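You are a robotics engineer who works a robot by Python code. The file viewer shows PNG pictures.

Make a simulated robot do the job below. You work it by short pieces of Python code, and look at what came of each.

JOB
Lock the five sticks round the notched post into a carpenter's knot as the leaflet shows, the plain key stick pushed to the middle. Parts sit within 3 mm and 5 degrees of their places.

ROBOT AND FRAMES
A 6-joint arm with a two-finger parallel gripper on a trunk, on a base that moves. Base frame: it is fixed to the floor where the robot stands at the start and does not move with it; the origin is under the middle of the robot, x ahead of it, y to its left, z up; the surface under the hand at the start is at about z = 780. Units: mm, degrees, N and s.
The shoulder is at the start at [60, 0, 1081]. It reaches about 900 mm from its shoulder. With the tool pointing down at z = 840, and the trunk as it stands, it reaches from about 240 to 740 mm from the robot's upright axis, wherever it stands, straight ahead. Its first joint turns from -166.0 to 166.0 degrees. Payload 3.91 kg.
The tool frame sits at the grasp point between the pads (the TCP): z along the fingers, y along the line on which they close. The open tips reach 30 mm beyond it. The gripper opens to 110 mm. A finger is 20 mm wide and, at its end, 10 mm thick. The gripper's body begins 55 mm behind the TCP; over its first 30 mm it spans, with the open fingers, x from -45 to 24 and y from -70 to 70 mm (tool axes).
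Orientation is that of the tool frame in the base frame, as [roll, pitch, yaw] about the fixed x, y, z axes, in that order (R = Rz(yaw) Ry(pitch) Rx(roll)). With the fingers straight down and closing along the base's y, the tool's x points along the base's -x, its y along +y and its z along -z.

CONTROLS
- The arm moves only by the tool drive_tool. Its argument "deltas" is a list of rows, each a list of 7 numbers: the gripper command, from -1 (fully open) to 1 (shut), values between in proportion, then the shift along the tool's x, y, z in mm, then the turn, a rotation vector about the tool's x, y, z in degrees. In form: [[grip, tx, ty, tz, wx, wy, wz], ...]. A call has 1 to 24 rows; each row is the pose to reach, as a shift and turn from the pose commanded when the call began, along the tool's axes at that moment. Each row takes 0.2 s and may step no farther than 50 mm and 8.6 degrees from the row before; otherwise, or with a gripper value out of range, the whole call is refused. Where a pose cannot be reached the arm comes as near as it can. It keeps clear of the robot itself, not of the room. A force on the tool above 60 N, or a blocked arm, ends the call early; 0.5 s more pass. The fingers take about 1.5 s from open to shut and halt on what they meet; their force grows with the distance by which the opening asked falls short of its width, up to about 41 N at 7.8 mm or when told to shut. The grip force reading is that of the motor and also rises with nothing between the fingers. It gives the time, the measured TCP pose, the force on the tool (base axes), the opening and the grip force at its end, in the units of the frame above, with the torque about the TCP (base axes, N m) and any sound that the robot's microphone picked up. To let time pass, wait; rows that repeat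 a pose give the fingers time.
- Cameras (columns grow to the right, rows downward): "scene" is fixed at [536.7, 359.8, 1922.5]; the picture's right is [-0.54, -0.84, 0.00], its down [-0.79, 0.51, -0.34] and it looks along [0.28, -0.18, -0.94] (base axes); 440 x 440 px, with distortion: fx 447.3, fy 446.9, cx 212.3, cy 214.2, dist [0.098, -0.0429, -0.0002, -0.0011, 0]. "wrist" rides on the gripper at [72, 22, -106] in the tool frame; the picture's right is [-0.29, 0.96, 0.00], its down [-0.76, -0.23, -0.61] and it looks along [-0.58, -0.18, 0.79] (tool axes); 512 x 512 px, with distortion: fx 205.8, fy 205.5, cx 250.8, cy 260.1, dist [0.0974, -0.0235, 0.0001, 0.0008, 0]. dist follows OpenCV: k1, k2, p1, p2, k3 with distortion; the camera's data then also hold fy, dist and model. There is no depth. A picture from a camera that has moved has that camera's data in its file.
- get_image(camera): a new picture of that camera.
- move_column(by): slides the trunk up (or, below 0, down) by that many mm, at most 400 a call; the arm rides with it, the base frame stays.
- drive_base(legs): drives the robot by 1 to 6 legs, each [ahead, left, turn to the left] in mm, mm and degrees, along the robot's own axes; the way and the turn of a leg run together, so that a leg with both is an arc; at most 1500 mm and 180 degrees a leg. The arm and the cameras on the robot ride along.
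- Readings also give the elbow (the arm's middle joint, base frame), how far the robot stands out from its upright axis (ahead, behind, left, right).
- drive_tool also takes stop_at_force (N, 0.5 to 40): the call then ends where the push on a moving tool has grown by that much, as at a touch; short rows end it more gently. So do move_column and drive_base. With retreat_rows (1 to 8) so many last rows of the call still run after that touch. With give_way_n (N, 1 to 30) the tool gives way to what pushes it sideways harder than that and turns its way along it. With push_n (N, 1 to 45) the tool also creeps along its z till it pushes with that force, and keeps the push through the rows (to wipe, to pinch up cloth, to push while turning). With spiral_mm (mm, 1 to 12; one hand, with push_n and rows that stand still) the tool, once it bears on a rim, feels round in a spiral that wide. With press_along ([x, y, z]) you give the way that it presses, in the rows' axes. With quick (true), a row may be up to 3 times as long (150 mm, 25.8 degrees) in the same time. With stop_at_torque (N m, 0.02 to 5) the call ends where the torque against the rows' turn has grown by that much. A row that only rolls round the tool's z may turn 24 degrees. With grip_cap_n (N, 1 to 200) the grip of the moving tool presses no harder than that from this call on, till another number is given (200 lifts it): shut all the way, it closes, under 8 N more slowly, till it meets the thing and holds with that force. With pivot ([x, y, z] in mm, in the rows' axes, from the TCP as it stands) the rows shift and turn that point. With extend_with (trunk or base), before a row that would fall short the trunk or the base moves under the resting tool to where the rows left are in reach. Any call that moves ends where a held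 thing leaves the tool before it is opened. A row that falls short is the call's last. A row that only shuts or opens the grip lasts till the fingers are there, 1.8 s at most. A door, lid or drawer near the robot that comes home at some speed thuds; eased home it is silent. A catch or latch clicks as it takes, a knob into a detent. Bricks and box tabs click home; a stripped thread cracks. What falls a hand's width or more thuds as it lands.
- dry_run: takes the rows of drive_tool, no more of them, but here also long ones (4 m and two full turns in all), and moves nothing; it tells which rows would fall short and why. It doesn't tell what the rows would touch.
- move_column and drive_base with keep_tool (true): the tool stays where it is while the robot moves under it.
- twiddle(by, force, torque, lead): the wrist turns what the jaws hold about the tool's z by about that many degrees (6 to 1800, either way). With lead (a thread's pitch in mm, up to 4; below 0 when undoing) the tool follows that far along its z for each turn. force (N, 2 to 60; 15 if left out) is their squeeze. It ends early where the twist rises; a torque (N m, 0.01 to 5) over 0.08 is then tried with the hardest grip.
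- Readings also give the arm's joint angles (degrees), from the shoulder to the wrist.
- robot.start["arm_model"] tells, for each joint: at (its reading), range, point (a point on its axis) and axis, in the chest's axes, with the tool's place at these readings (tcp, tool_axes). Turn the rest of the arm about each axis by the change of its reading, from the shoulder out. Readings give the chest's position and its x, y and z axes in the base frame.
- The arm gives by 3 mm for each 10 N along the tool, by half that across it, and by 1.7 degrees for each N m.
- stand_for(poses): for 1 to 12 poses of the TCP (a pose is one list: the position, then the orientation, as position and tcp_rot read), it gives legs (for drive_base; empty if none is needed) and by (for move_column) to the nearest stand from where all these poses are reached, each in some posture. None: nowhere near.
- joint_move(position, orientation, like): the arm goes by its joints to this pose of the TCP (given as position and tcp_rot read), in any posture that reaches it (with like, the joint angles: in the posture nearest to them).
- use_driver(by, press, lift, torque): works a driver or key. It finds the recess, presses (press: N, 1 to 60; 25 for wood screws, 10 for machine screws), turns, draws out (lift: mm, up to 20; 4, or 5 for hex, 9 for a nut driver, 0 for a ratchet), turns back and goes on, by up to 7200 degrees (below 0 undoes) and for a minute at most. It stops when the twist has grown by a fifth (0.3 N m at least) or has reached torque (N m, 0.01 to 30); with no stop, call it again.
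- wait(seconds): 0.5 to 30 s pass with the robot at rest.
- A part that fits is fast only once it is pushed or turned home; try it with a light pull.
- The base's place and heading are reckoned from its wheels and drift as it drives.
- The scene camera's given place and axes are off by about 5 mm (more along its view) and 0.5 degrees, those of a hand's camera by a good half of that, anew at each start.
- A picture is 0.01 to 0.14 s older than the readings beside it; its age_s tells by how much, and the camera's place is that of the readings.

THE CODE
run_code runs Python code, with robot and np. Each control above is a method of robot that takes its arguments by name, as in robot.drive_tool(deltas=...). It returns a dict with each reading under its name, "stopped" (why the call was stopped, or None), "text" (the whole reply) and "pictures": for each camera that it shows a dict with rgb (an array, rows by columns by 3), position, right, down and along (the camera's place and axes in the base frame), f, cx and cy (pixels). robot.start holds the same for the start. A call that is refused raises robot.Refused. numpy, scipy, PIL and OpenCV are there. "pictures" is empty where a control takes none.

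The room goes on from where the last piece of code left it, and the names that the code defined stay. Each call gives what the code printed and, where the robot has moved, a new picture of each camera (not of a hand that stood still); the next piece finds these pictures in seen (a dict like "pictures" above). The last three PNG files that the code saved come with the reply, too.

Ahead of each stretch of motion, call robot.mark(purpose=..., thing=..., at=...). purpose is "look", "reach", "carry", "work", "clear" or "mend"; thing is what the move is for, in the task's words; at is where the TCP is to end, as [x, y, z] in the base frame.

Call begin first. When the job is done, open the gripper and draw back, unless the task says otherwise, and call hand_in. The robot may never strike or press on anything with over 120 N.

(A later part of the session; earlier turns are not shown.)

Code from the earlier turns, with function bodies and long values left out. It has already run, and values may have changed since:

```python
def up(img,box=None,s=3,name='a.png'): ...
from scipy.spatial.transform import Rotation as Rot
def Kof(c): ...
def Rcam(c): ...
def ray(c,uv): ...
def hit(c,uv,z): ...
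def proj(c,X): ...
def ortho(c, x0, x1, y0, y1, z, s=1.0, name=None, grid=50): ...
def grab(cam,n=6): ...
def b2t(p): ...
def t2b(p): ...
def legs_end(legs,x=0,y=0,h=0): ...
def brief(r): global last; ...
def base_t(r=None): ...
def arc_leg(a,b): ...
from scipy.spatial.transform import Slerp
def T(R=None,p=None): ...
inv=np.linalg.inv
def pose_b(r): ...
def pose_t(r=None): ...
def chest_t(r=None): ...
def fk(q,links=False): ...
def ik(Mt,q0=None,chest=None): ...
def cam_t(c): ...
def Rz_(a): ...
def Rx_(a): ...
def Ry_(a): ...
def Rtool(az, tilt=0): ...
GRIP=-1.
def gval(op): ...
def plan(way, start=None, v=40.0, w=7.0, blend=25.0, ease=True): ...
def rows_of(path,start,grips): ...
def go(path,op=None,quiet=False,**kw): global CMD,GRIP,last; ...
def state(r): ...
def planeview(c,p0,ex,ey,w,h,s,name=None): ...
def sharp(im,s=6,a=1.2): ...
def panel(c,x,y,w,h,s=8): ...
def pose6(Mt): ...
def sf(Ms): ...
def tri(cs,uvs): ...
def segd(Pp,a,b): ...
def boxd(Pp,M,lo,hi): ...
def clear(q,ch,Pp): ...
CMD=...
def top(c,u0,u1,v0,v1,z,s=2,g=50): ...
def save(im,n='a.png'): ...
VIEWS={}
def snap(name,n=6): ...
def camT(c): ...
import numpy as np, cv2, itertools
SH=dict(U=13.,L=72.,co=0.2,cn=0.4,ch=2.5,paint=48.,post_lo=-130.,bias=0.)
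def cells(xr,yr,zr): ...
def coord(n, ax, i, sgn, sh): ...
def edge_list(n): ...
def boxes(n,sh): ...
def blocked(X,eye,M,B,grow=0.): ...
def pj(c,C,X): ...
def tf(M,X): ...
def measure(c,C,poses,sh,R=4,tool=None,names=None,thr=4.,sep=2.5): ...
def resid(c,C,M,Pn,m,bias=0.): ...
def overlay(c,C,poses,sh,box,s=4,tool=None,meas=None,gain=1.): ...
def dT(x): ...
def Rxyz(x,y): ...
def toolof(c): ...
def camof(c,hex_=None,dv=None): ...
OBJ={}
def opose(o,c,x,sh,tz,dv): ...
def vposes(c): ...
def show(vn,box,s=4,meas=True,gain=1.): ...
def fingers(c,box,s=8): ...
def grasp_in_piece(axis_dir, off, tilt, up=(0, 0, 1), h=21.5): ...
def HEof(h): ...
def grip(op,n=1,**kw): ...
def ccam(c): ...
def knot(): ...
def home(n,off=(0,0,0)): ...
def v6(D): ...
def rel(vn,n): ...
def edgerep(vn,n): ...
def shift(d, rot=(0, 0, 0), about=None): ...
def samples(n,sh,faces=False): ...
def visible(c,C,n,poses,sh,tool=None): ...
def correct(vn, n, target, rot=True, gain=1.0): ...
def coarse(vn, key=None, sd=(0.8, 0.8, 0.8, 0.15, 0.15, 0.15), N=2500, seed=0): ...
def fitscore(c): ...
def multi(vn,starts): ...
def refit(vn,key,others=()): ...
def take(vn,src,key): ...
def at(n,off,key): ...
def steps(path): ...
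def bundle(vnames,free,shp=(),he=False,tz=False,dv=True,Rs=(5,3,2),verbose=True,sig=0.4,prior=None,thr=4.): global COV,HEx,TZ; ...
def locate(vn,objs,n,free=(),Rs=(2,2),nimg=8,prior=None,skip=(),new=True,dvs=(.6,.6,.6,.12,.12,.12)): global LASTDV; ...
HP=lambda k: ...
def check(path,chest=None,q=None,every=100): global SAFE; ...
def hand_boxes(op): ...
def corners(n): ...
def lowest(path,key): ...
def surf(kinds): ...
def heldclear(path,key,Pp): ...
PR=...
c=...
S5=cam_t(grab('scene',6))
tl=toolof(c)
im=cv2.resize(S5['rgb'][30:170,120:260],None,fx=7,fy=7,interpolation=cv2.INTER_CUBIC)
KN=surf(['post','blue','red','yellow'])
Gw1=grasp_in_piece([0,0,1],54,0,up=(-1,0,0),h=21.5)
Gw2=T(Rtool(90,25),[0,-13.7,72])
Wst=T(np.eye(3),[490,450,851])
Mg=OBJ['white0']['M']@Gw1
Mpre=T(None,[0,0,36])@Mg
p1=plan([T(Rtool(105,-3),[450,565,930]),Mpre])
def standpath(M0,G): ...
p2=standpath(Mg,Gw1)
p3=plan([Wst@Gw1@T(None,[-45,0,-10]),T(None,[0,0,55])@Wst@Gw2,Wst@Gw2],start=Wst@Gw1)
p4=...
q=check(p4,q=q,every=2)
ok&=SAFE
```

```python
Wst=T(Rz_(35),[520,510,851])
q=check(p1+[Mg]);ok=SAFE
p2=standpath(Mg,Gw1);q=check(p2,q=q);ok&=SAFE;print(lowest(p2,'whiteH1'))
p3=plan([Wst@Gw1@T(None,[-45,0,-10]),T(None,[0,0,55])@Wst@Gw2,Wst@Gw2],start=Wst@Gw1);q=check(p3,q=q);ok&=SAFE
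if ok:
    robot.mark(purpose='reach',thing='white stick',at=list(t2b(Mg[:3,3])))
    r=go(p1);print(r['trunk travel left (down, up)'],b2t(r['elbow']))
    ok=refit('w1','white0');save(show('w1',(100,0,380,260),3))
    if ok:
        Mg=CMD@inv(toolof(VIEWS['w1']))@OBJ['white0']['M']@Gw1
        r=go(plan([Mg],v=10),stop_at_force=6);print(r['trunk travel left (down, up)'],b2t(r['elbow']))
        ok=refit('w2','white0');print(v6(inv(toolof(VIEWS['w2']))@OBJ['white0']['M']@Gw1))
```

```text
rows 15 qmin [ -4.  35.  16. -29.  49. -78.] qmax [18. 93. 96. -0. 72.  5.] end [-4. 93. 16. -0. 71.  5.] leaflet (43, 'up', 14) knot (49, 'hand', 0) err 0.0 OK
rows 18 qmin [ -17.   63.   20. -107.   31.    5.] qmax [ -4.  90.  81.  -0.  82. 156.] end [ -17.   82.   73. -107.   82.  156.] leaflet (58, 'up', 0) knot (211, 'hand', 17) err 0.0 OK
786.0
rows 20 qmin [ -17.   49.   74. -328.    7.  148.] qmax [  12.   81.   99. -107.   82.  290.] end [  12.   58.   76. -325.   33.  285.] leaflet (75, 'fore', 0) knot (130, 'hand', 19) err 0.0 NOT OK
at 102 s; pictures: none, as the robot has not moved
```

```python
def regrip_path(M0,W): return plan([M0@T(None,[-40,0,-8]),W@T(Rtool(55,30),[-5,-12,125]),T(None,[0,0,45])@W@Gw2],start=M0)
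q1=check(p1+[Mg])
for yaw,u,v in((0,490,450),(0,520,520),(15,520,520),(25,540,530)):
    Wst=T(Rz_(yaw),[u,v,851]);print(yaw,u,v)
    p2=standpath(Mg,Gw1);q=check(p2,q=q1)
    q=check(regrip_path(Wst@Gw1,Wst)+[Wst@Gw2],q=q)
```

```text
rows 15 qmin [ -4.  35.  16. -29.  49. -78.] qmax [18. 93. 96. -0. 72.  5.] end [-4. 93. 16. -0. 71.  5.] leaflet (43, 'up', 14) knot (49, 'hand', 0) err 0.0 OK
0 490 450
rows 21 qmin [-22.  66.  20. -74.  46.   5.] qmax [ -4.  90.  68.  -0. 104. 141.] end [-22.  89.  50. -74. 104. 141.] leaflet (57, 'up', 0) knot (221, 'hand', 19) err 0.0 OK
rows 20 qmin [-23.  44.  51. -74.   9. -11.] qmax [  3.  88.  97.   8. 104. 141.] end [  3.  50.  96.   8.   9. -11.] leaflet (69, 'up', 0) knot (162, 'hand', 19) err 0.0 OK
0 520 520
rows 21 qmin [-17.  70.  20. -80.  48.   5.] qmax [ -4.  97.  59.  -0. 103. 127.] end [-17.  97.  29. -80. 103. 127.] leaflet (26, 'up', 20) knot (233, 'hand', 19) err 0.0 OK
rows 20 qmin [-17.  51.  30. -80.  18. -13.] qmax [  6.  96.  82.   8. 103. 128.] end [  6.  57.  80.   8.  18. -13.] leaflet (33, 'up', 0) knot (183, 'hand', 19) err 0.0 OK
15 520 520
rows 19 qmin [-18.  66.  21. -88.  41.   5.] qmax [ -4.  90.  67.  -0.  92. 139.] end [-17.  89.  50. -88.  92. 139.] leaflet (58, 'up', 0) knot (223, 'hand', 17) err 0.0 OK
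rows 20 qmin [-18.  50.  51. -91.  19. -46.] qmax [  9.  88.  86.  26.  92. 139.] end [  9.  57.  79.  26.  23. -46.] leaflet (69, 'up', 0) knot (158, 'hand', 19) err 0.0 OK
25 540 530
rows 19 qmin [-15.  65.  20. -99.  36.   5.] qmax [ -4.  90.  72.  -0.  84. 146.] end [-15.  86.  60. -99.  84. 146.] leaflet (57, 'up', 0) knot (212, 'hand', 18) err 0.0 OK
rows 20 qmin [ -16.   51.   61. -106.   13.  -62.] qmax [ 12.  84.  88.  31.  84. 146.] end [ 12.  60.  73.  31.  30. -62.] leaflet (82, 'up', 0) knot (135, 'hand', 19) err 0.0 OK
at 102 s; pictures: none, as the robot has not moved
```

```python
Wst=T(Rz_(15),[520,520,851])
robot.mark(purpose='reach',thing='white stick',at=list(t2b(Mg[:3,3])))
r=go(p1);print(r['trunk travel left (down, up)'],b2t(r['elbow']))
ok=refit('w1','white0');save(show('w1',(100,0,380,260),3))
if ok:
    Mg=CMD@inv(toolof(VIEWS['w1']))@OBJ['white0']['M']@Gw1
    r=go(plan([Mg],v=10),stop_at_force=6);print(r['trunk travel left (down, up)'],b2t(r['elbow']))
    ok=refit('w2','white0');print(v6(inv(toolof(VIEWS['w2']))@OBJ['white0']['M']@Gw1))
```

```text
t 105.9 pos [421.5 600.3 850.5] err [-0.1  2.8  1. ] rot err [ 0.1  -0.2  -0.04] F [-0.2 -0.4 -0.4] Tq [-0.02  0.01  0.01] op 49.8 gf 0.1 q [-4.2 88.2 20.1 -0.2 71.6  5.3]
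   joints allow a turn about the tool's z of [160.0, -170.0]
[-590.0, 0.0] [ 444.27  289.2  1191.7 ]
  w1 white0 148 0.07;
white0 [421.11 544.06 792.09] [-88.95  90.     0.  ] sd [0.04 0.03 0.06]
{} HE [-4.19 -3.47  3.85  0.28  0.05  0.24] TZ 779.29 sd [0.14] cost 6.5
moved [0.61 0.56 0.09] ok True
t 108.0 pos [423.  597.3 811.7] err [0.2 1.8 1.3] rot err [ 0.05 -0.09 -0.2 ] F [-0.   0.2 -0.8] Tq [ 0.   -0.01  0.04] op 49.8 gf 0.0 q [-3.9 93.6 15.7  0.2 70.9  4.9]
   joints allow a turn about the tool's z of [160.0, -170.0]
[-590.0, 0.0] [ 443.46  291.54 1158.6 ]
  w2 white0 156 0.07;
white0 [420.92 542.62 791.67] [-88.96  90.     0.  ] sd [0.04 0.03 0.05]
{} HE [-4.19 -3.47  3.85  0.28  0.05  0.24] TZ 778.87 sd [0.13] cost 6.2
moved [-0.19 -1.43 -0.41] ok True
[ 0.79  0.88 -0.51  0.11 -0.16 -0.13]
at 108 s; pictures: scene, wrist, a.png
```

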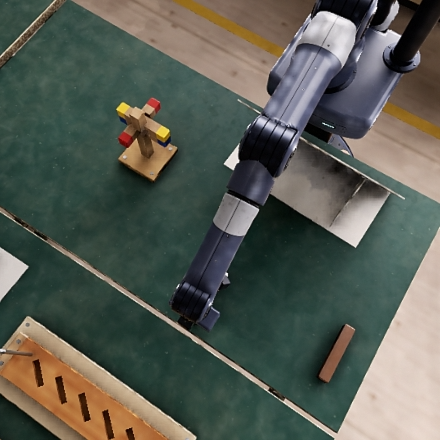

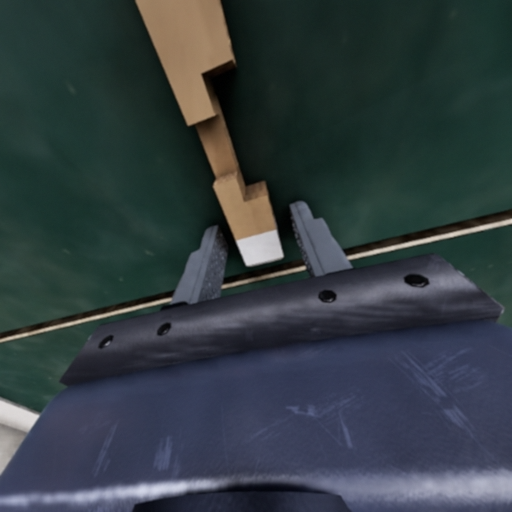

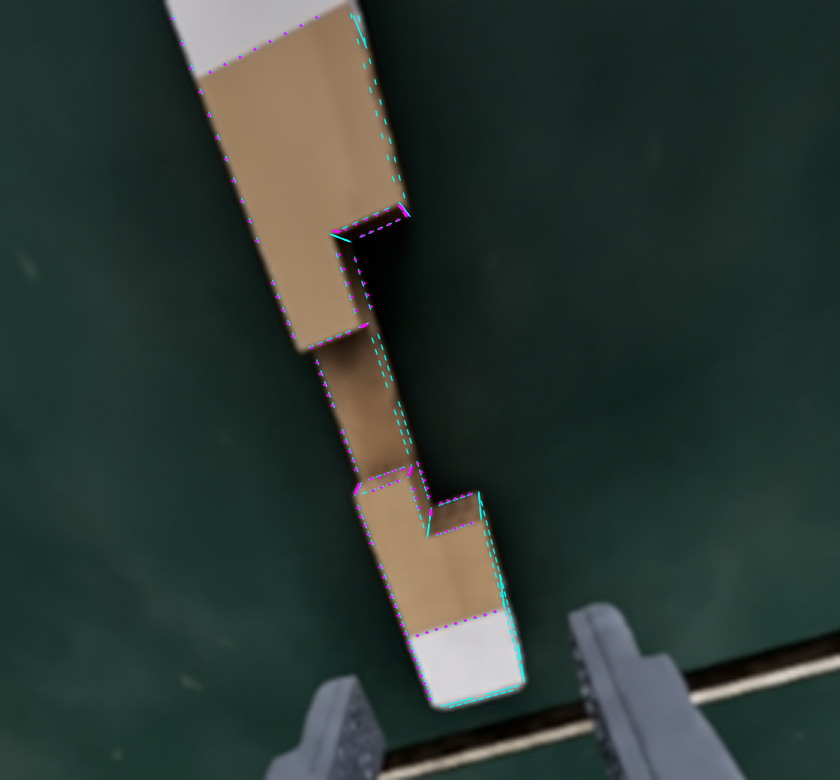

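```python
ok=take('w3_','white0','whiteH1');G=inv(OBJ['whiteH1']['M']);print(v6(inv(G)@Gw1))
p2=standpath(CMD,G);check(p2);print(steps(p2),lowest(p2,'whiteH1'))
if ok and SAFE and lowest(p2,'whiteH1')>783:
    robot.mark(purpose='carry',thing='white stick',at=list(t2b((Wst@G)[:3,3])))
    r=go(p2)
    c=snap('w4');c['objs']=['whiteH1'];bundle(['w4'],['whiteH1'],dv=False,Rs=(3,2));e=v6(inv(Wst)@toolof(c)@OBJ['whiteH1']['M']);print(e)
    if np.abs(e[3:5]).max()<1.5 and not r['stopped']:
        r=go(plan([T(None,[0,0,-12])@CMD],v=2,blend=0,ease=False),stop_at_force=2.5)
        c=snap('w5');c['objs']=['whiteH1'];bundle(['w5'],['whiteH1'],dv=False,Rs=(3,2));e=v6(inv(Wst)@toolof(c)@OBJ['whiteH1']['M']);print(e)
```

```text
t 108.9 pos [422.3 597.1 811.8] err [-0.5  1.7  1.4] rot err [-0.15 -0.08  0.  ] F [-0.8 -0.5  2.1] Tq [-0.09 -0.03 -0.04] op 25.3 gf 41.5 q [-3.9 93.5 15.8  0.3 70.8  4.9]
   mean force [-0.16, 0.0, 0.53]
   joints allow a turn about the tool's z of [160.0, -170.0]
  w3_ whiteH1 156 0.07;
whiteH1 [54.56 -0.16 21.25] [ 132.44  -89.73 -132.32] sd [0.16 0.04 0.04 0.07 0.2  0.15]
[ 0.63 -0.19 -0.42  0.2  -0.18  0.12]
rows 19 qmin [-18.  66.  21. -88.  41.   5.] qmax [ -4.  90.  68.   0.  91. 139.] end [-18.  89.  51. -88.  91. 139.] leaflet (58, 'up', 0) knot (223, 'hand', 17) err 0.0 OK
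(19, np.float64(22.4), np.float64(6.94)) 785.9999999999999
t 113.2 pos [498.3 515.6 913.3] err [-1.3  0.9  0.7] rot err [-0.03 -0.09  0.1 ] F [-0.5 -0.1 -1. ] Tq [ 0.02 -0.01  0.03] op 25.3 gf 41.5 q [-17.5  88.5  50.7 -88.3  91.3 139.1]
   joints allow a turn about the tool's z of [30.0, -310.0]
  w4 whiteH1 156 0.12;
whiteH1 [54.71 -0.09 21.06] [ 164.55  -89.93 -164.38] sd [0.15 0.04 0.04 0.08 0.19 0.18]
[-2.29  1.52  9.39 -0.13  0.01  0.19]
STOPPED stopped in row 6: the force on the tool changed by as much as was asked; the commanded pose now lies on the row's line, as far along as the tool got
t 114.8 pos [498.9 516.1 908.3] err [0. 0. 0.] rot err [0. 0. 0.] F [-0.2  0.5  0.3] Tq [-0.02 -0.    0.02] op 25.3 gf 40.9 q [-17.5  89.5  49.8 -88.3  91.2 139.1]
   joints allow a turn about the tool's z of [30.0, -310.0]
   stopped in row 6 the force on the tool changed by as much as was asked; the commanded pose now lies on the row's line, as far along as the tool got
  w5 whiteH1 159 0.17;
whiteH1 [54.73 -0.08 20.99] [ 53.13 -89.9  -52.92] sd [0.16 0.04 0.04 0.09 0.2  0.2 ]
[-2.29  1.89  3.97 -0.05  0.04  0.01]
at 115 s; pictures: scene, wrist
```

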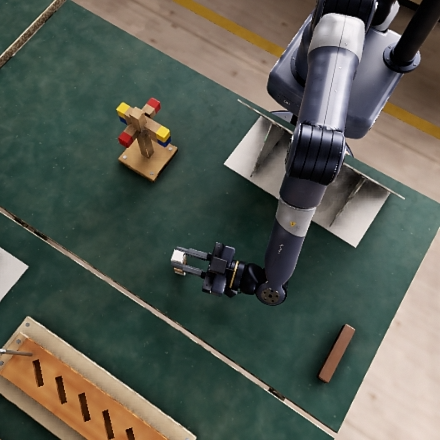

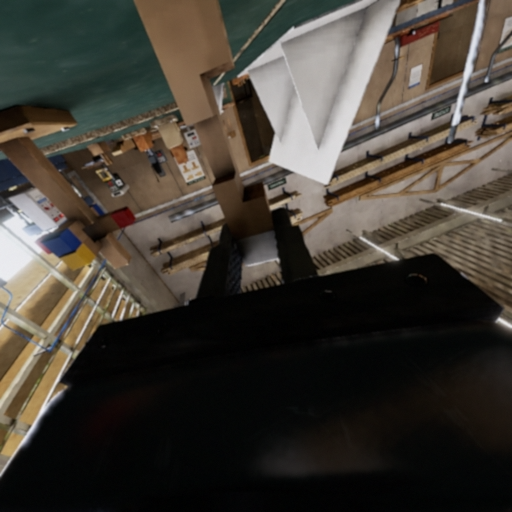

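```python
M=T(None,[0,0,-0.8])@CMD
r=go([M,M,M])
OBJ['whiteS']=dict(kind='white',mode='table',M=T(Wst[:3,:3],(toolof(VIEWS['w5'])@OBJ['whiteH1']['M'])[:3,3]));OBJ['whiteS']['M'][2,3]=851.3;TZ=779.3
W=OBJ['whiteS']['M'].copy()
p3=regrip_path(CMD,W);check(p3)
Pw=tf(W,samples('white',SH)[0])
def handclear(path,op,Pp): return [round(min(boxd(Pp,M,lo,hi) for lo,hi in list(hand_boxes(op))+[([20,-5,-140],[100,45,-85])])) for M in path]
hc=handclear(p3,60,Pw);print(steps(p3),hc)
```

```text
t 115.5 pos [499.3 516.1 908.3] err [ 0.4 -0.1  0.8] rot err [ 0.05  0.12 -0.1 ] F [-1.4  0.4  3.6] Tq [-0.    0.02  0.02] op 25.3 gf 41.3 q [-17.4  89.4  49.9 -88.3  91.1 139.2]
   mean force [-1.39, -0.47, 2.2]
   joints allow a turn about the tool's z of [30.0, -310.0]
rows 19 qmin [-18.  50.  52. -90.  19. -41.] qmax [  9.  87.  85.  22.  91. 139.] end [  9.  52.  79.  22.  28. -41.] leaflet (70, 'up', 0) knot (175, 'hand', 18) err 0.0 OK
(19, np.float64(21.6), np.float64(6.95)) [18, 21, 23, 22, 22, 21, 20, 19, 18, 19, 20, 22, 25, 26, 26, 25, 24, 23, 23]
at 116 s; pictures: scene, wrist
```

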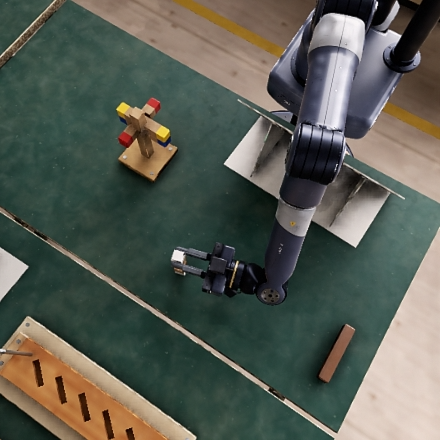

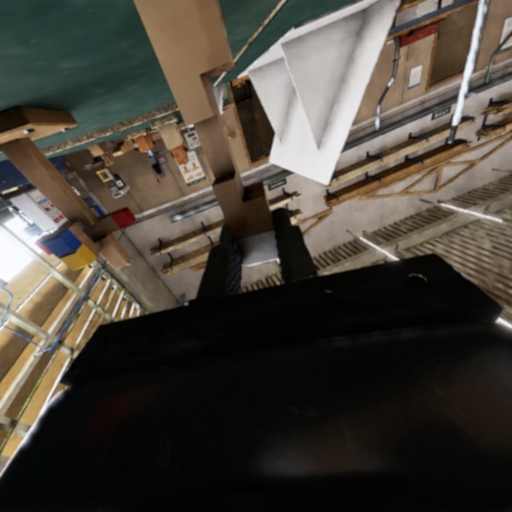

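```python
robot.mark(purpose='reach',thing='white stick',at=list(t2b((W@Gw2)[:3,3])))
r=go([T(None,[0,0,0.3])@CMD],op=30,quiet=True);r=go([CMD.copy()],op=60,quiet=True)
r=go(regrip_path(CMD,W))
c=snap('w6');c['objs']=['whiteS'];coarse('w6','whiteS',sd=(3,3,3,0,0,1));ok=refit('w6','whiteS');save(show('w6',(170,100,350,290),5))
print(v6(inv(W)@OBJ['whiteS']['M']))
```

```text
t 121.0 pos [520.1 509.  967.9] err [-0.7  1.  -0.4] rot err [ 0.34 -0.1  -0.28] F [ 0.1  0.  -0.2] Tq [0.03 0.01 0.04] op 59.8 gf 0.1 q [  8.4  52.   79.3  21.8  26.8 -41. ]
   joints allow a turn about the tool's z of [210.0, -130.0]
  w6 whiteS 119 0.10;
whiteS [516.62 522.3  851.8 ] [ 0.    0.   15.43] sd [0.09 0.18 0.48]
{} HE [-4.19 -3.47  3.85  0.28  0.05  0.24] TZ 779.8 sd [0.24] cost 6.2
moved [ 0.06  1.7  -2.18] ok True
[-0.38  1.21  0.5   0.    0.    0.43]
at 121 s; pictures: scene, wrist, a.png
```

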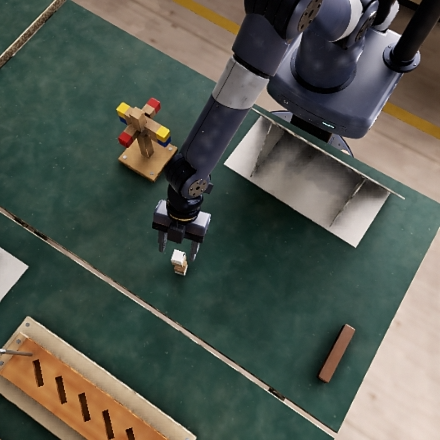

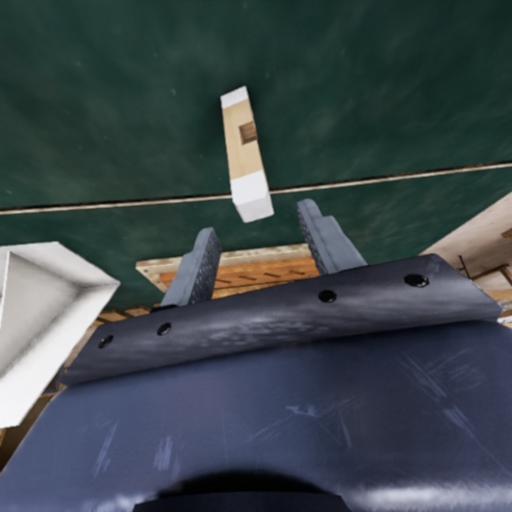

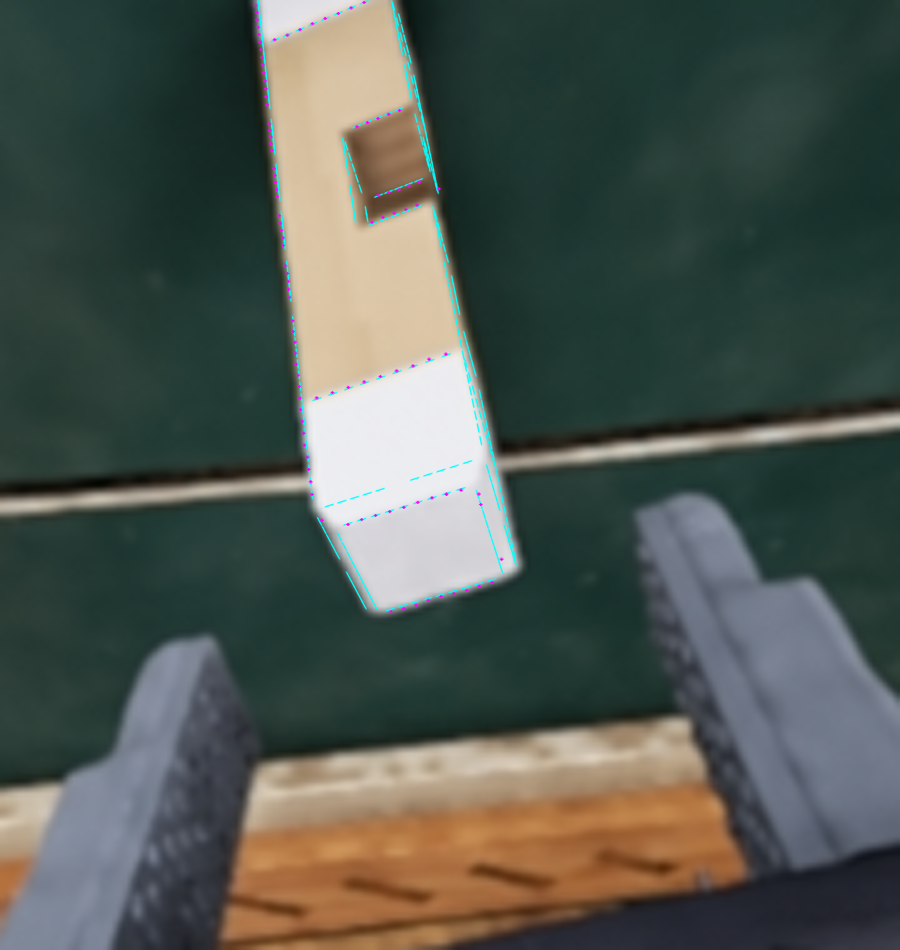

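```python
Mg=CMD@inv(toolof(VIEWS['w6']))@OBJ['whiteS']['M']@Gw2
r=go(plan([Mg],v=14),op=46)
ok=refit('w7','whiteS');e=v6(inv(toolof(VIEWS['w7']))@OBJ['whiteS']['M']@Gw2);print(e)
if ok and np.abs(e[:3]).max()<2.5:
    ok=take('w8','whiteS','whiteH');print(v6(OBJ['whiteH']['M']@Gw2),'tip corners in piece',tf(inv(OBJ['whiteH']['M']),np.array([[-10.,13,30],[10,13,30]])))
    p=plan([T(None,[0,0,70])@CMD,at('white',[-70,60,125],'whiteH'),at('white',[-42,-48,120],'whiteH'),at('white',[-30,-35,0],'whiteH')]);check(p)
    hc=heldclear(p,'whiteH',KN);print(steps(p),hc,handclear(p,25,KN))
    save(show('w8',(170,30,350,290),4))
```

```text
t 122.5 pos [521.6 507.8 921.8] err [ 1.1 -1.1 -1.5] rot err [ 0.47 -0.05 -0.49] F [-1.   0.1  0.5] Tq [ 0.04 -0.01 -0.01] op 45.9 gf 0.0 q [  8.5  57.4  78.5  26.1  23.  -46.2]
   joints allow a turn about the tool's z of [220.0, -120.0]
  w7 whiteS 122 0.16;
whiteS [515.9  523.33 851.56] [ 0.    0.   15.85] sd [0.1  0.15 0.55]
{} HE [-4.19 -3.47  3.85  0.28  0.05  0.24] TZ 779.56 sd [0.13] cost 12.8
moved [-0.72  1.03 -0.24] ok True
[-1.17  0.37  0.59 -0.42  0.04 -0.48]
t 123.2 pos [521.9 508.1 922. ] err [ 1.4 -0.9 -1.3] rot err [ 0.18 -0.13 -0.29] F [-0.4 -0.6  0.1] Tq [0.01 0.03 0.05] op 25.2 gf 41.0 q [  8.6  57.4  78.4  25.8  23.2 -45.9]
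   mean force [-0.17, -0.25, 0.1]
   joints allow a turn about the tool's z of [220.0, -120.0]
  w8 whiteH 120 0.07;
whiteH [17.06 -0.04 71.38] [155.21  -0.2  -89.99] sd [0.08 0.24 0.26 0.12 0.06 0.44]
[-0.69 -0.29  0.27 -0.2  -0.21  0.01] tip corners in piece [[-13.19   7.24  48.87]
 [-13.18 -10.92  40.48]]
rows 17 qmin [  8.  15.  78.  20.  26. -90.] qmax [ 53.  55. 111.  44.  45. -40.] end [ 52.  32. 111.  44.  28. -90.] leaflet (76, 'hand', 15) knot (28, 'hand', 16) err 0.0 OK
(17, np.float64(38.7), np.float64(2.13)) [245, 247, 237, 210, 187, 156, 122, 88, 56, 34, 26, 24, 31, 26, 22, 19, 17] [170, 180, 178, 163, 154, 143, 131, 122, 104, 97, 95, 96, 102, 80, 52, 41, 27]
at 123 s; pictures: scene, wrist, a.png
```

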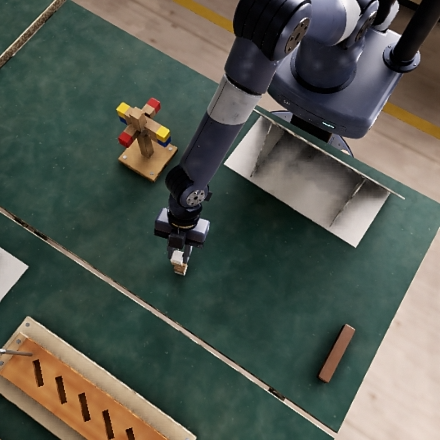

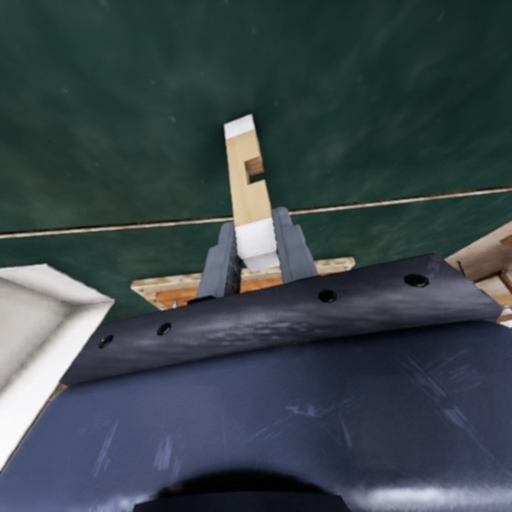

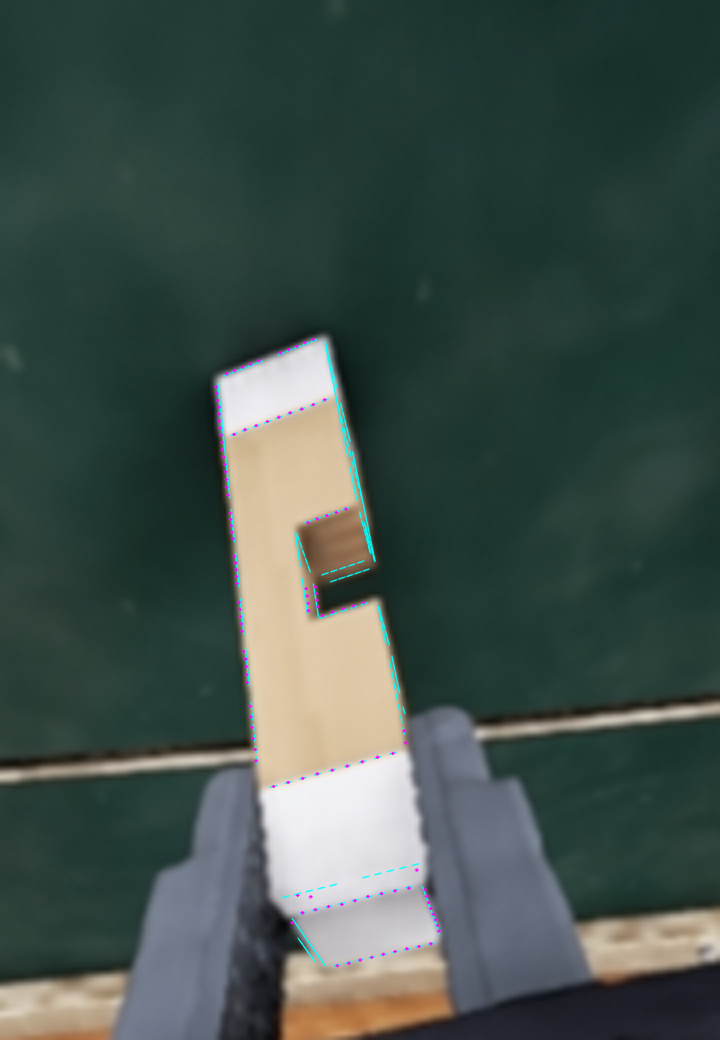

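```python
robot.mark(purpose='carry',thing='white stick',at=list(t2b(at('white',[0,0,0],'whiteH')[:3,3])))
r=go(p)
PR['yellow']=(home('yellow',[-0.05,0.1,-0.8]),[.25,.3,.3,1.,.6,.6])
c=snap('w9',10);c['objs']=['whiteH','yellow','red','blue','post'];LASTDV=coarse('w9',sd=(3,3,3,.3,.3,.3),N=6000)
c=locate('w9',c['objs'],['white','yellow','red','blue'],['whiteH','yellow','red','blue'],new=False,dvs=(2,2,2,.3,.3,.3),Rs=(3,2,2),prior={**PR,**HP('whiteH')})
save(show('w9',(110,70,340,290),6,gain=1.))
```

```text
t 127.5 pos [742.8 219.8 998.8] err [-1.2 -2.4 -2.9] rot err [ 0.18  0.12 -0.28] F [-0.2  0.1 -1. ] Tq [-0.05  0.02 -0.02] op 25.1 gf 41.3 q [ 52.7  32.1 111.6  45.4  27.8 -91. ]
   joints allow a turn about the tool's z of [260.0, -80.0]
  w9 whiteH 114 0.06;  w9 yellow 58 0.08;  w9 red 101 0.22;  w9 blue 55 0.08;  w9 post 60 0.17;
whiteH [17.03 -0.01 71.3 ] [155.22  -0.19 -89.98] sd [0.06 0.11 0.11 0.08 0.07 0.25]
yellow [774.71 284.35 941.77] [ 0.05  0.29 -0.89] sd [0.16 0.25 0.23 0.5  0.27 0.35]
red [787.61 283.96 928.67] [-0.21  0.52 -1.08] sd [0.18 0.22 0.26 0.32 0.33 0.24]
blue [774.4  284.33 916.25] [ 0.49  0.41 -0.75] sd [0.14 0.3  0.25 0.5  0.36 0.37]
white rel [-30.36 -37.93  -0.17  -0.26   0.56  -0.01]
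yellow rel [-0.05  0.12 -0.81  0.12  0.13 -0.29]
red rel [-0.11 -0.11 -0.87 -0.14  0.36 -0.48]
blue rel [-0.3   0.13 -0.32  0.56  0.25 -0.15]
dv [ 0.64  0.08 -0.25 -0.61  0.54 -0.03] sd [0.39 0.3  0.34 0.1  0.13 0.15]
at 128 s; pictures: scene, wrist, a.png
```

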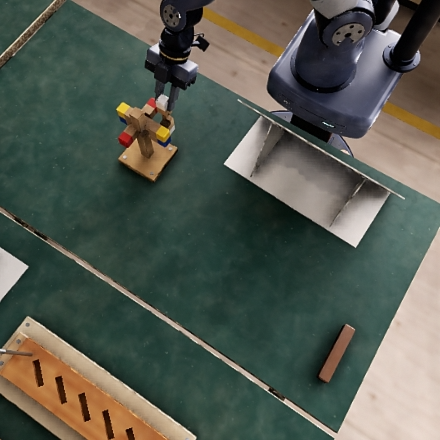

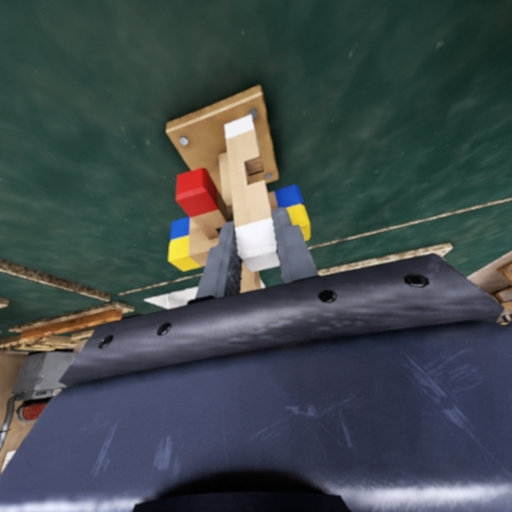

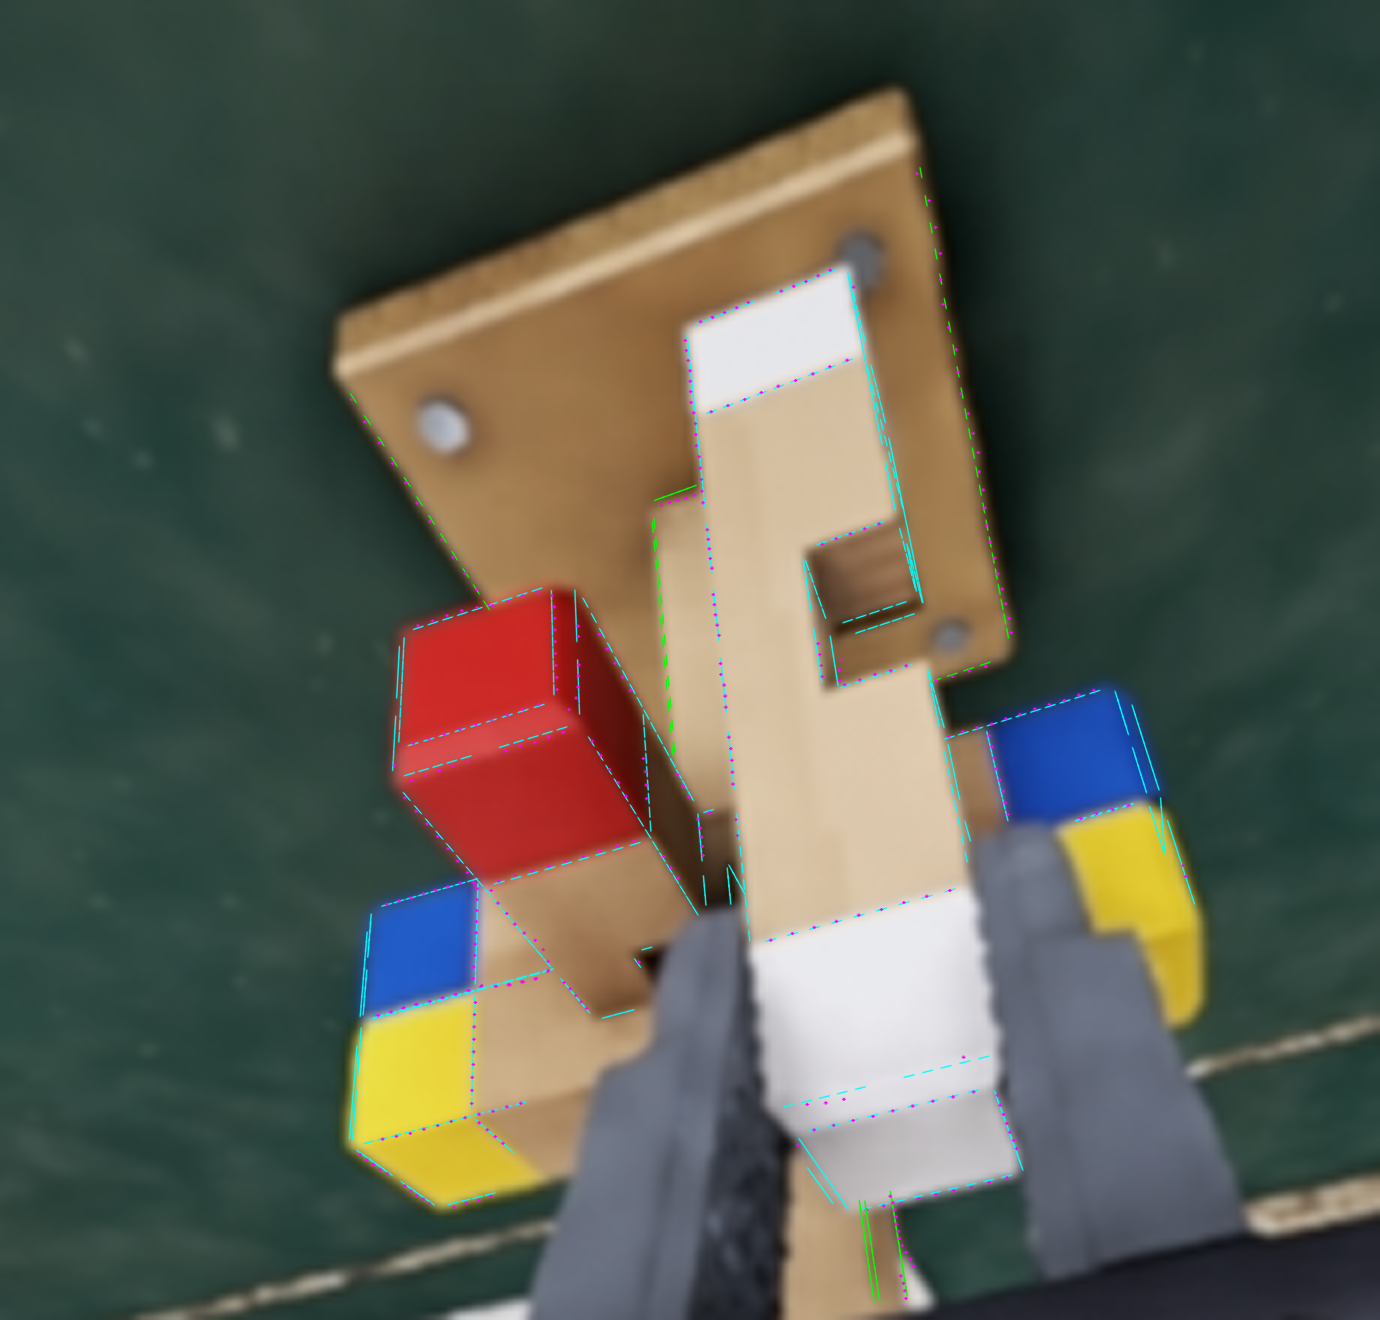

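```python
r=go(plan([correct('w9','white',[-20,-15.8,-0.6])],v=10))
c=locate('w10',c['objs'],['white','yellow','red','blue'],['whiteH','yellow','red','blue'],dvs=(1.2,1.2,1.2,.2,.2,.2),Rs=(3,2,2),prior={**PR,**HP('whiteH')},nimg=12)
bundle(['w8','w9','w10'],['whiteH','yellow','red','blue'],Rs=(2,2),prior=PR)
for k in ['white','yellow','red','blue']: print(k,v6(rel('w10',k)))
save(show('w10',(110,70,340,290),6,gain=1.))
```

```text
t 128.6 pos [753.9 242.2 999.7] err [-0.  -1.6 -1.6] rot err [ 0.12  0.23 -0.2 ] F [0.1 0.3 0.4] Tq [ 0.01  0.   -0.01] op 25.1 gf 40.8 q [ 50.8  33.9 107.8  43.1  28.1 -87. ]
   joints allow a turn about the tool's z of [260.0, -80.0]
  w10 whiteH 114 0.08;  w10 yellow 115 0.11;  w10 red 102 0.16;  w10 blue 77 0.10;  w10 post 48 0.21;
whiteH [17.04 -0.03 71.26] [155.23  -0.2  -90.  ] sd [0.07 0.1  0.11 0.07 0.07 0.24]
yellow [774.81 284.32 941.81] [ 0.07  0.28 -0.83] sd [0.12 0.23 0.23 0.34 0.21 0.27]
red [787.63 284.02 928.69] [-0.01  0.37 -0.94] sd [0.16 0.2  0.25 0.27 0.28 0.2 ]
blue [774.38 284.27 916.25] [ 0.26  0.48 -0.61] sd [0.12 0.25 0.24 0.36 0.33 0.31]
white rel [-19.99 -16.     0.22  -0.03   0.15   0.15]
yellow rel [ 0.05  0.1  -0.77  0.14  0.12 -0.22]
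red rel [-0.09 -0.06 -0.84  0.06  0.22 -0.33]
blue rel [-0.31  0.07 -0.32  0.33  0.32 -0.01]
dv [ 0.93 -3.8  -0.93 -0.58  0.41  0.05] sd [0.3  0.2  0.28 0.09 0.11 0.12]
  w8 whiteH 121 0.07;  w9 whiteH 117 0.08;  w9 yellow 58 0.09;  w9 red 101 0.22;  w9 blue 56 0.09;  w9 post 60 0.19;  w10 whiteH 116 0.08;  w10 yellow 115 0.10;  w10 red 102 0.19;  w10 blue 77 0.11;  w10 post 48 0.21;
whiteH [17.11  0.01 71.11] [155.28  -0.17 -89.89] sd [0.05 0.13 0.14 0.07 0.04 0.27]
yellow [774.78 284.36 941.78] [ 0.07  0.28 -0.88] sd [0.11 0.22 0.21 0.29 0.19 0.24]
red [787.63 283.99 928.65] [-0.11  0.43 -1.04] sd [0.15 0.2  0.23 0.24 0.23 0.17]
blue [774.35 284.29 916.3 ] [ 0.34  0.51 -0.64] sd [0.1  0.24 0.23 0.3  0.28 0.28]
white [-20.06 -16.05   0.31   0.01   0.16  -0.02]
yellow [ 0.02  0.14 -0.79  0.14  0.12 -0.28]
red [-0.09 -0.08 -0.89 -0.04  0.28 -0.44]
blue [-0.34  0.09 -0.28  0.41  0.35 -0.04]
at 129 s; pictures: scene, wrist, a.png
```

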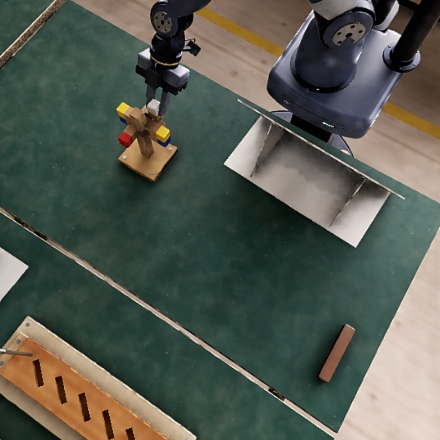

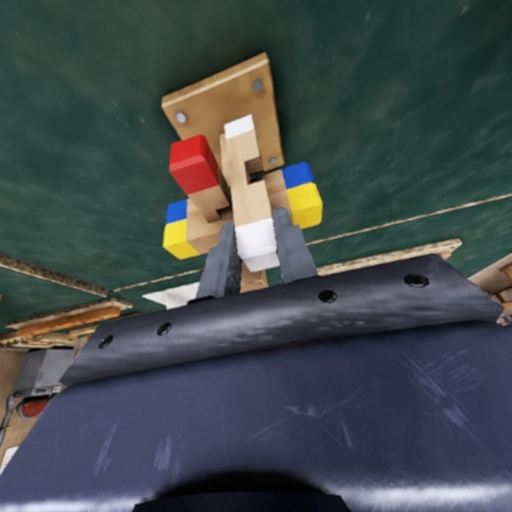

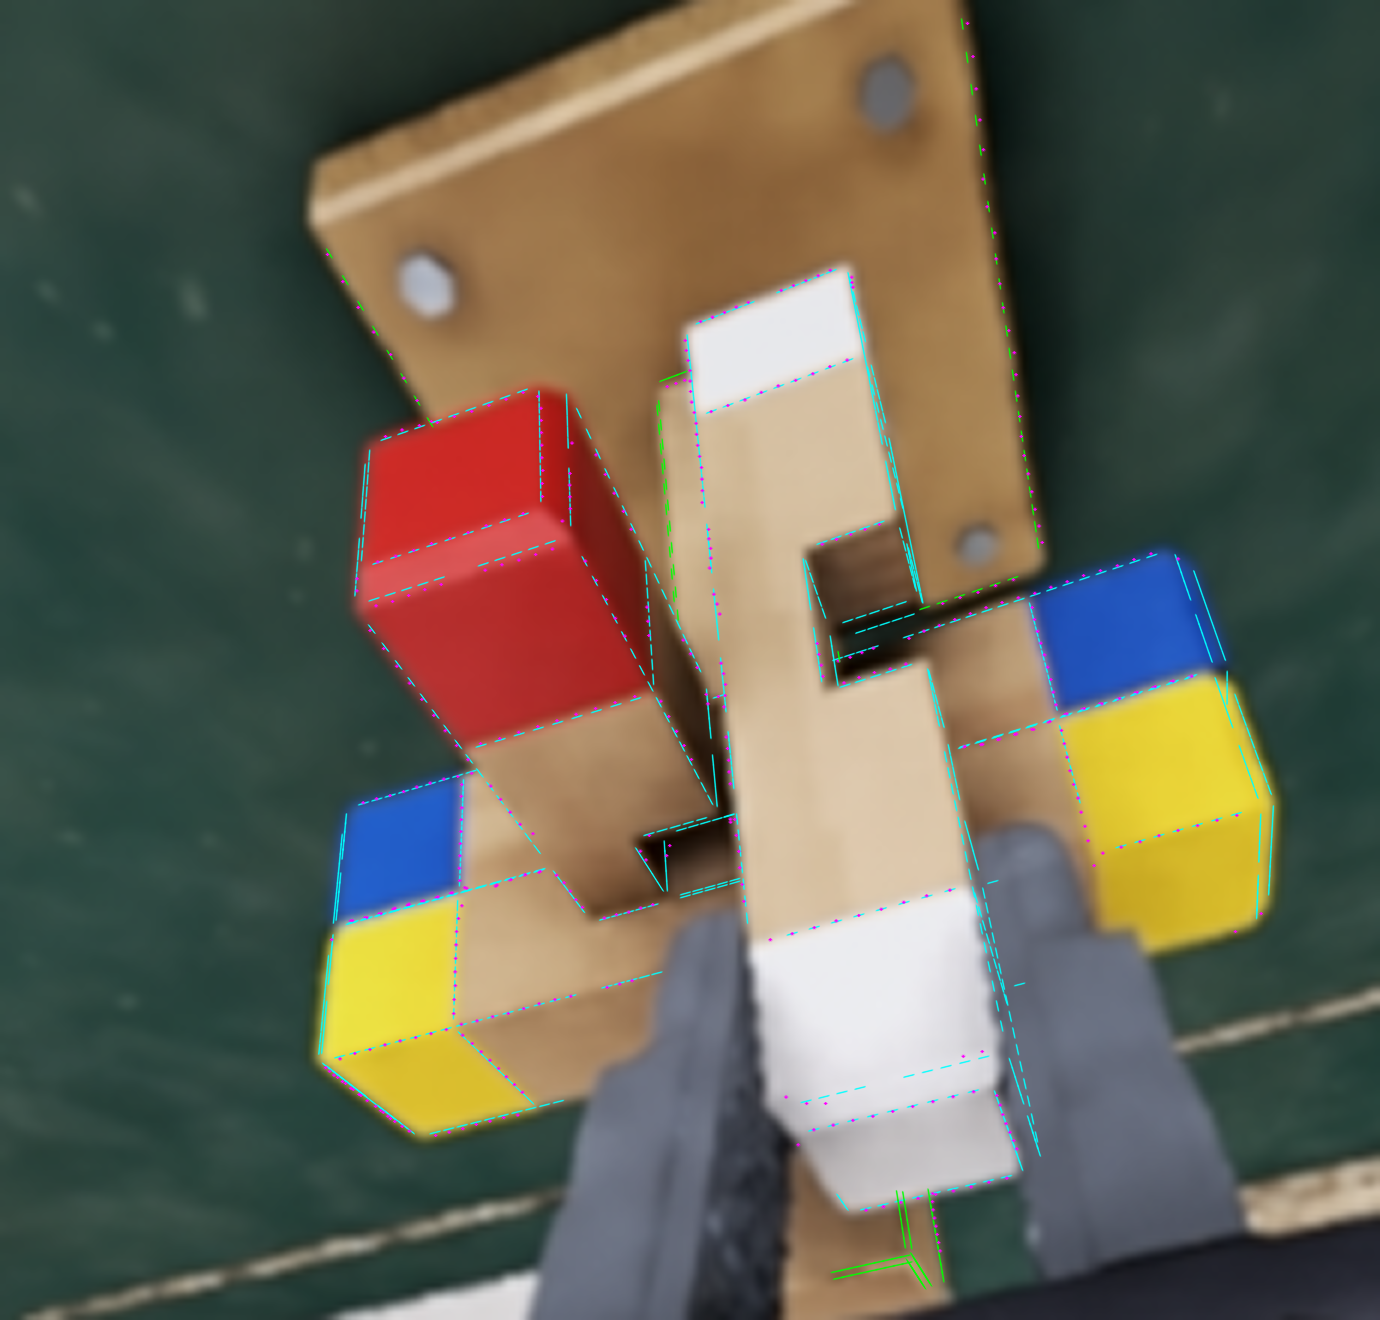

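```python
robot.mark(purpose='work',thing='white stick',at=list(t2b(at('white',[0,0,0],'whiteH')[:3,3])))
r=go(plan([correct('w10','white',[-20,-14.8,-0.5],rot=False),correct('w10','white',[-18,-0.5,-0.5],rot=False)],v=1.7,blend=0,ease=False),stop_at_force=3)
c=locate('w11',c['objs'],['white','yellow','red','blue'],['whiteH','yellow','red','blue'],dvs=(1.5,1.5,1.5,.2,.2,.2),Rs=(3,2,2),prior={**PR,**HP('whiteH')},nimg=10)
save(show('w11',(110,70,340,290),6,gain=1.))
```

```text
STOPPED stopped in row 4: the force on the tool changed by as much as was asked; the commanded pose now lies on the row's line, as far along as the tool got
t 130.0 pos [752.1 246.6 999.7] err [0. 0. 0.] rot err [0. 0. 0.] F [-0.2 -1.8 -1.4] Tq [-0.08  0.   -0.02] op 25.1 gf 41.5 q [ 50.3  34.4 107.4  43.   27.9 -86.3]
   joints allow a turn about the tool's z of [260.0, -80.0]
   stopped in row 4 the force on the tool changed by as much as was asked; the commanded pose now lies on the row's line, as far along as the tool got
  w11 whiteH 119 0.08;  w11 yellow 109 0.10;  w11 red 105 0.13;  w11 blue 76 0.12;  w11 post 50 0.16;
whiteH [17.11 -0.02 71.08] [155.27  -0.15 -89.9 ] sd [0.06 0.1  0.11 0.07 0.07 0.24]
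yellow [774.8  284.39 941.86] [-0.42  0.38 -0.43] sd [0.12 0.23 0.22 0.32 0.21 0.27]
red [787.54 284.02 928.74] [-0.6   0.15 -0.7 ] sd [0.16 0.21 0.24 0.27 0.27 0.2 ]
blue [774.39 284.22 916.24] [-0.07  0.23 -0.61] sd [0.12 0.26 0.24 0.37 0.3  0.29]
white rel [-20.39 -12.5   -1.17   0.11   0.16  -0.07]
yellow rel [ 0.04  0.17 -0.72 -0.35  0.22  0.17]
red rel [-0.18 -0.05 -0.8  -0.53 -0.01 -0.09]
blue rel [-0.3   0.02 -0.34  0.    0.07 -0.01]
dv [ 1.97 -2.54 -0.74 -0.51  0.27  0.05] sd [0.3  0.19 0.27 0.08 0.11 0.12]
at 130 s; pictures: scene, wrist, a.png
```

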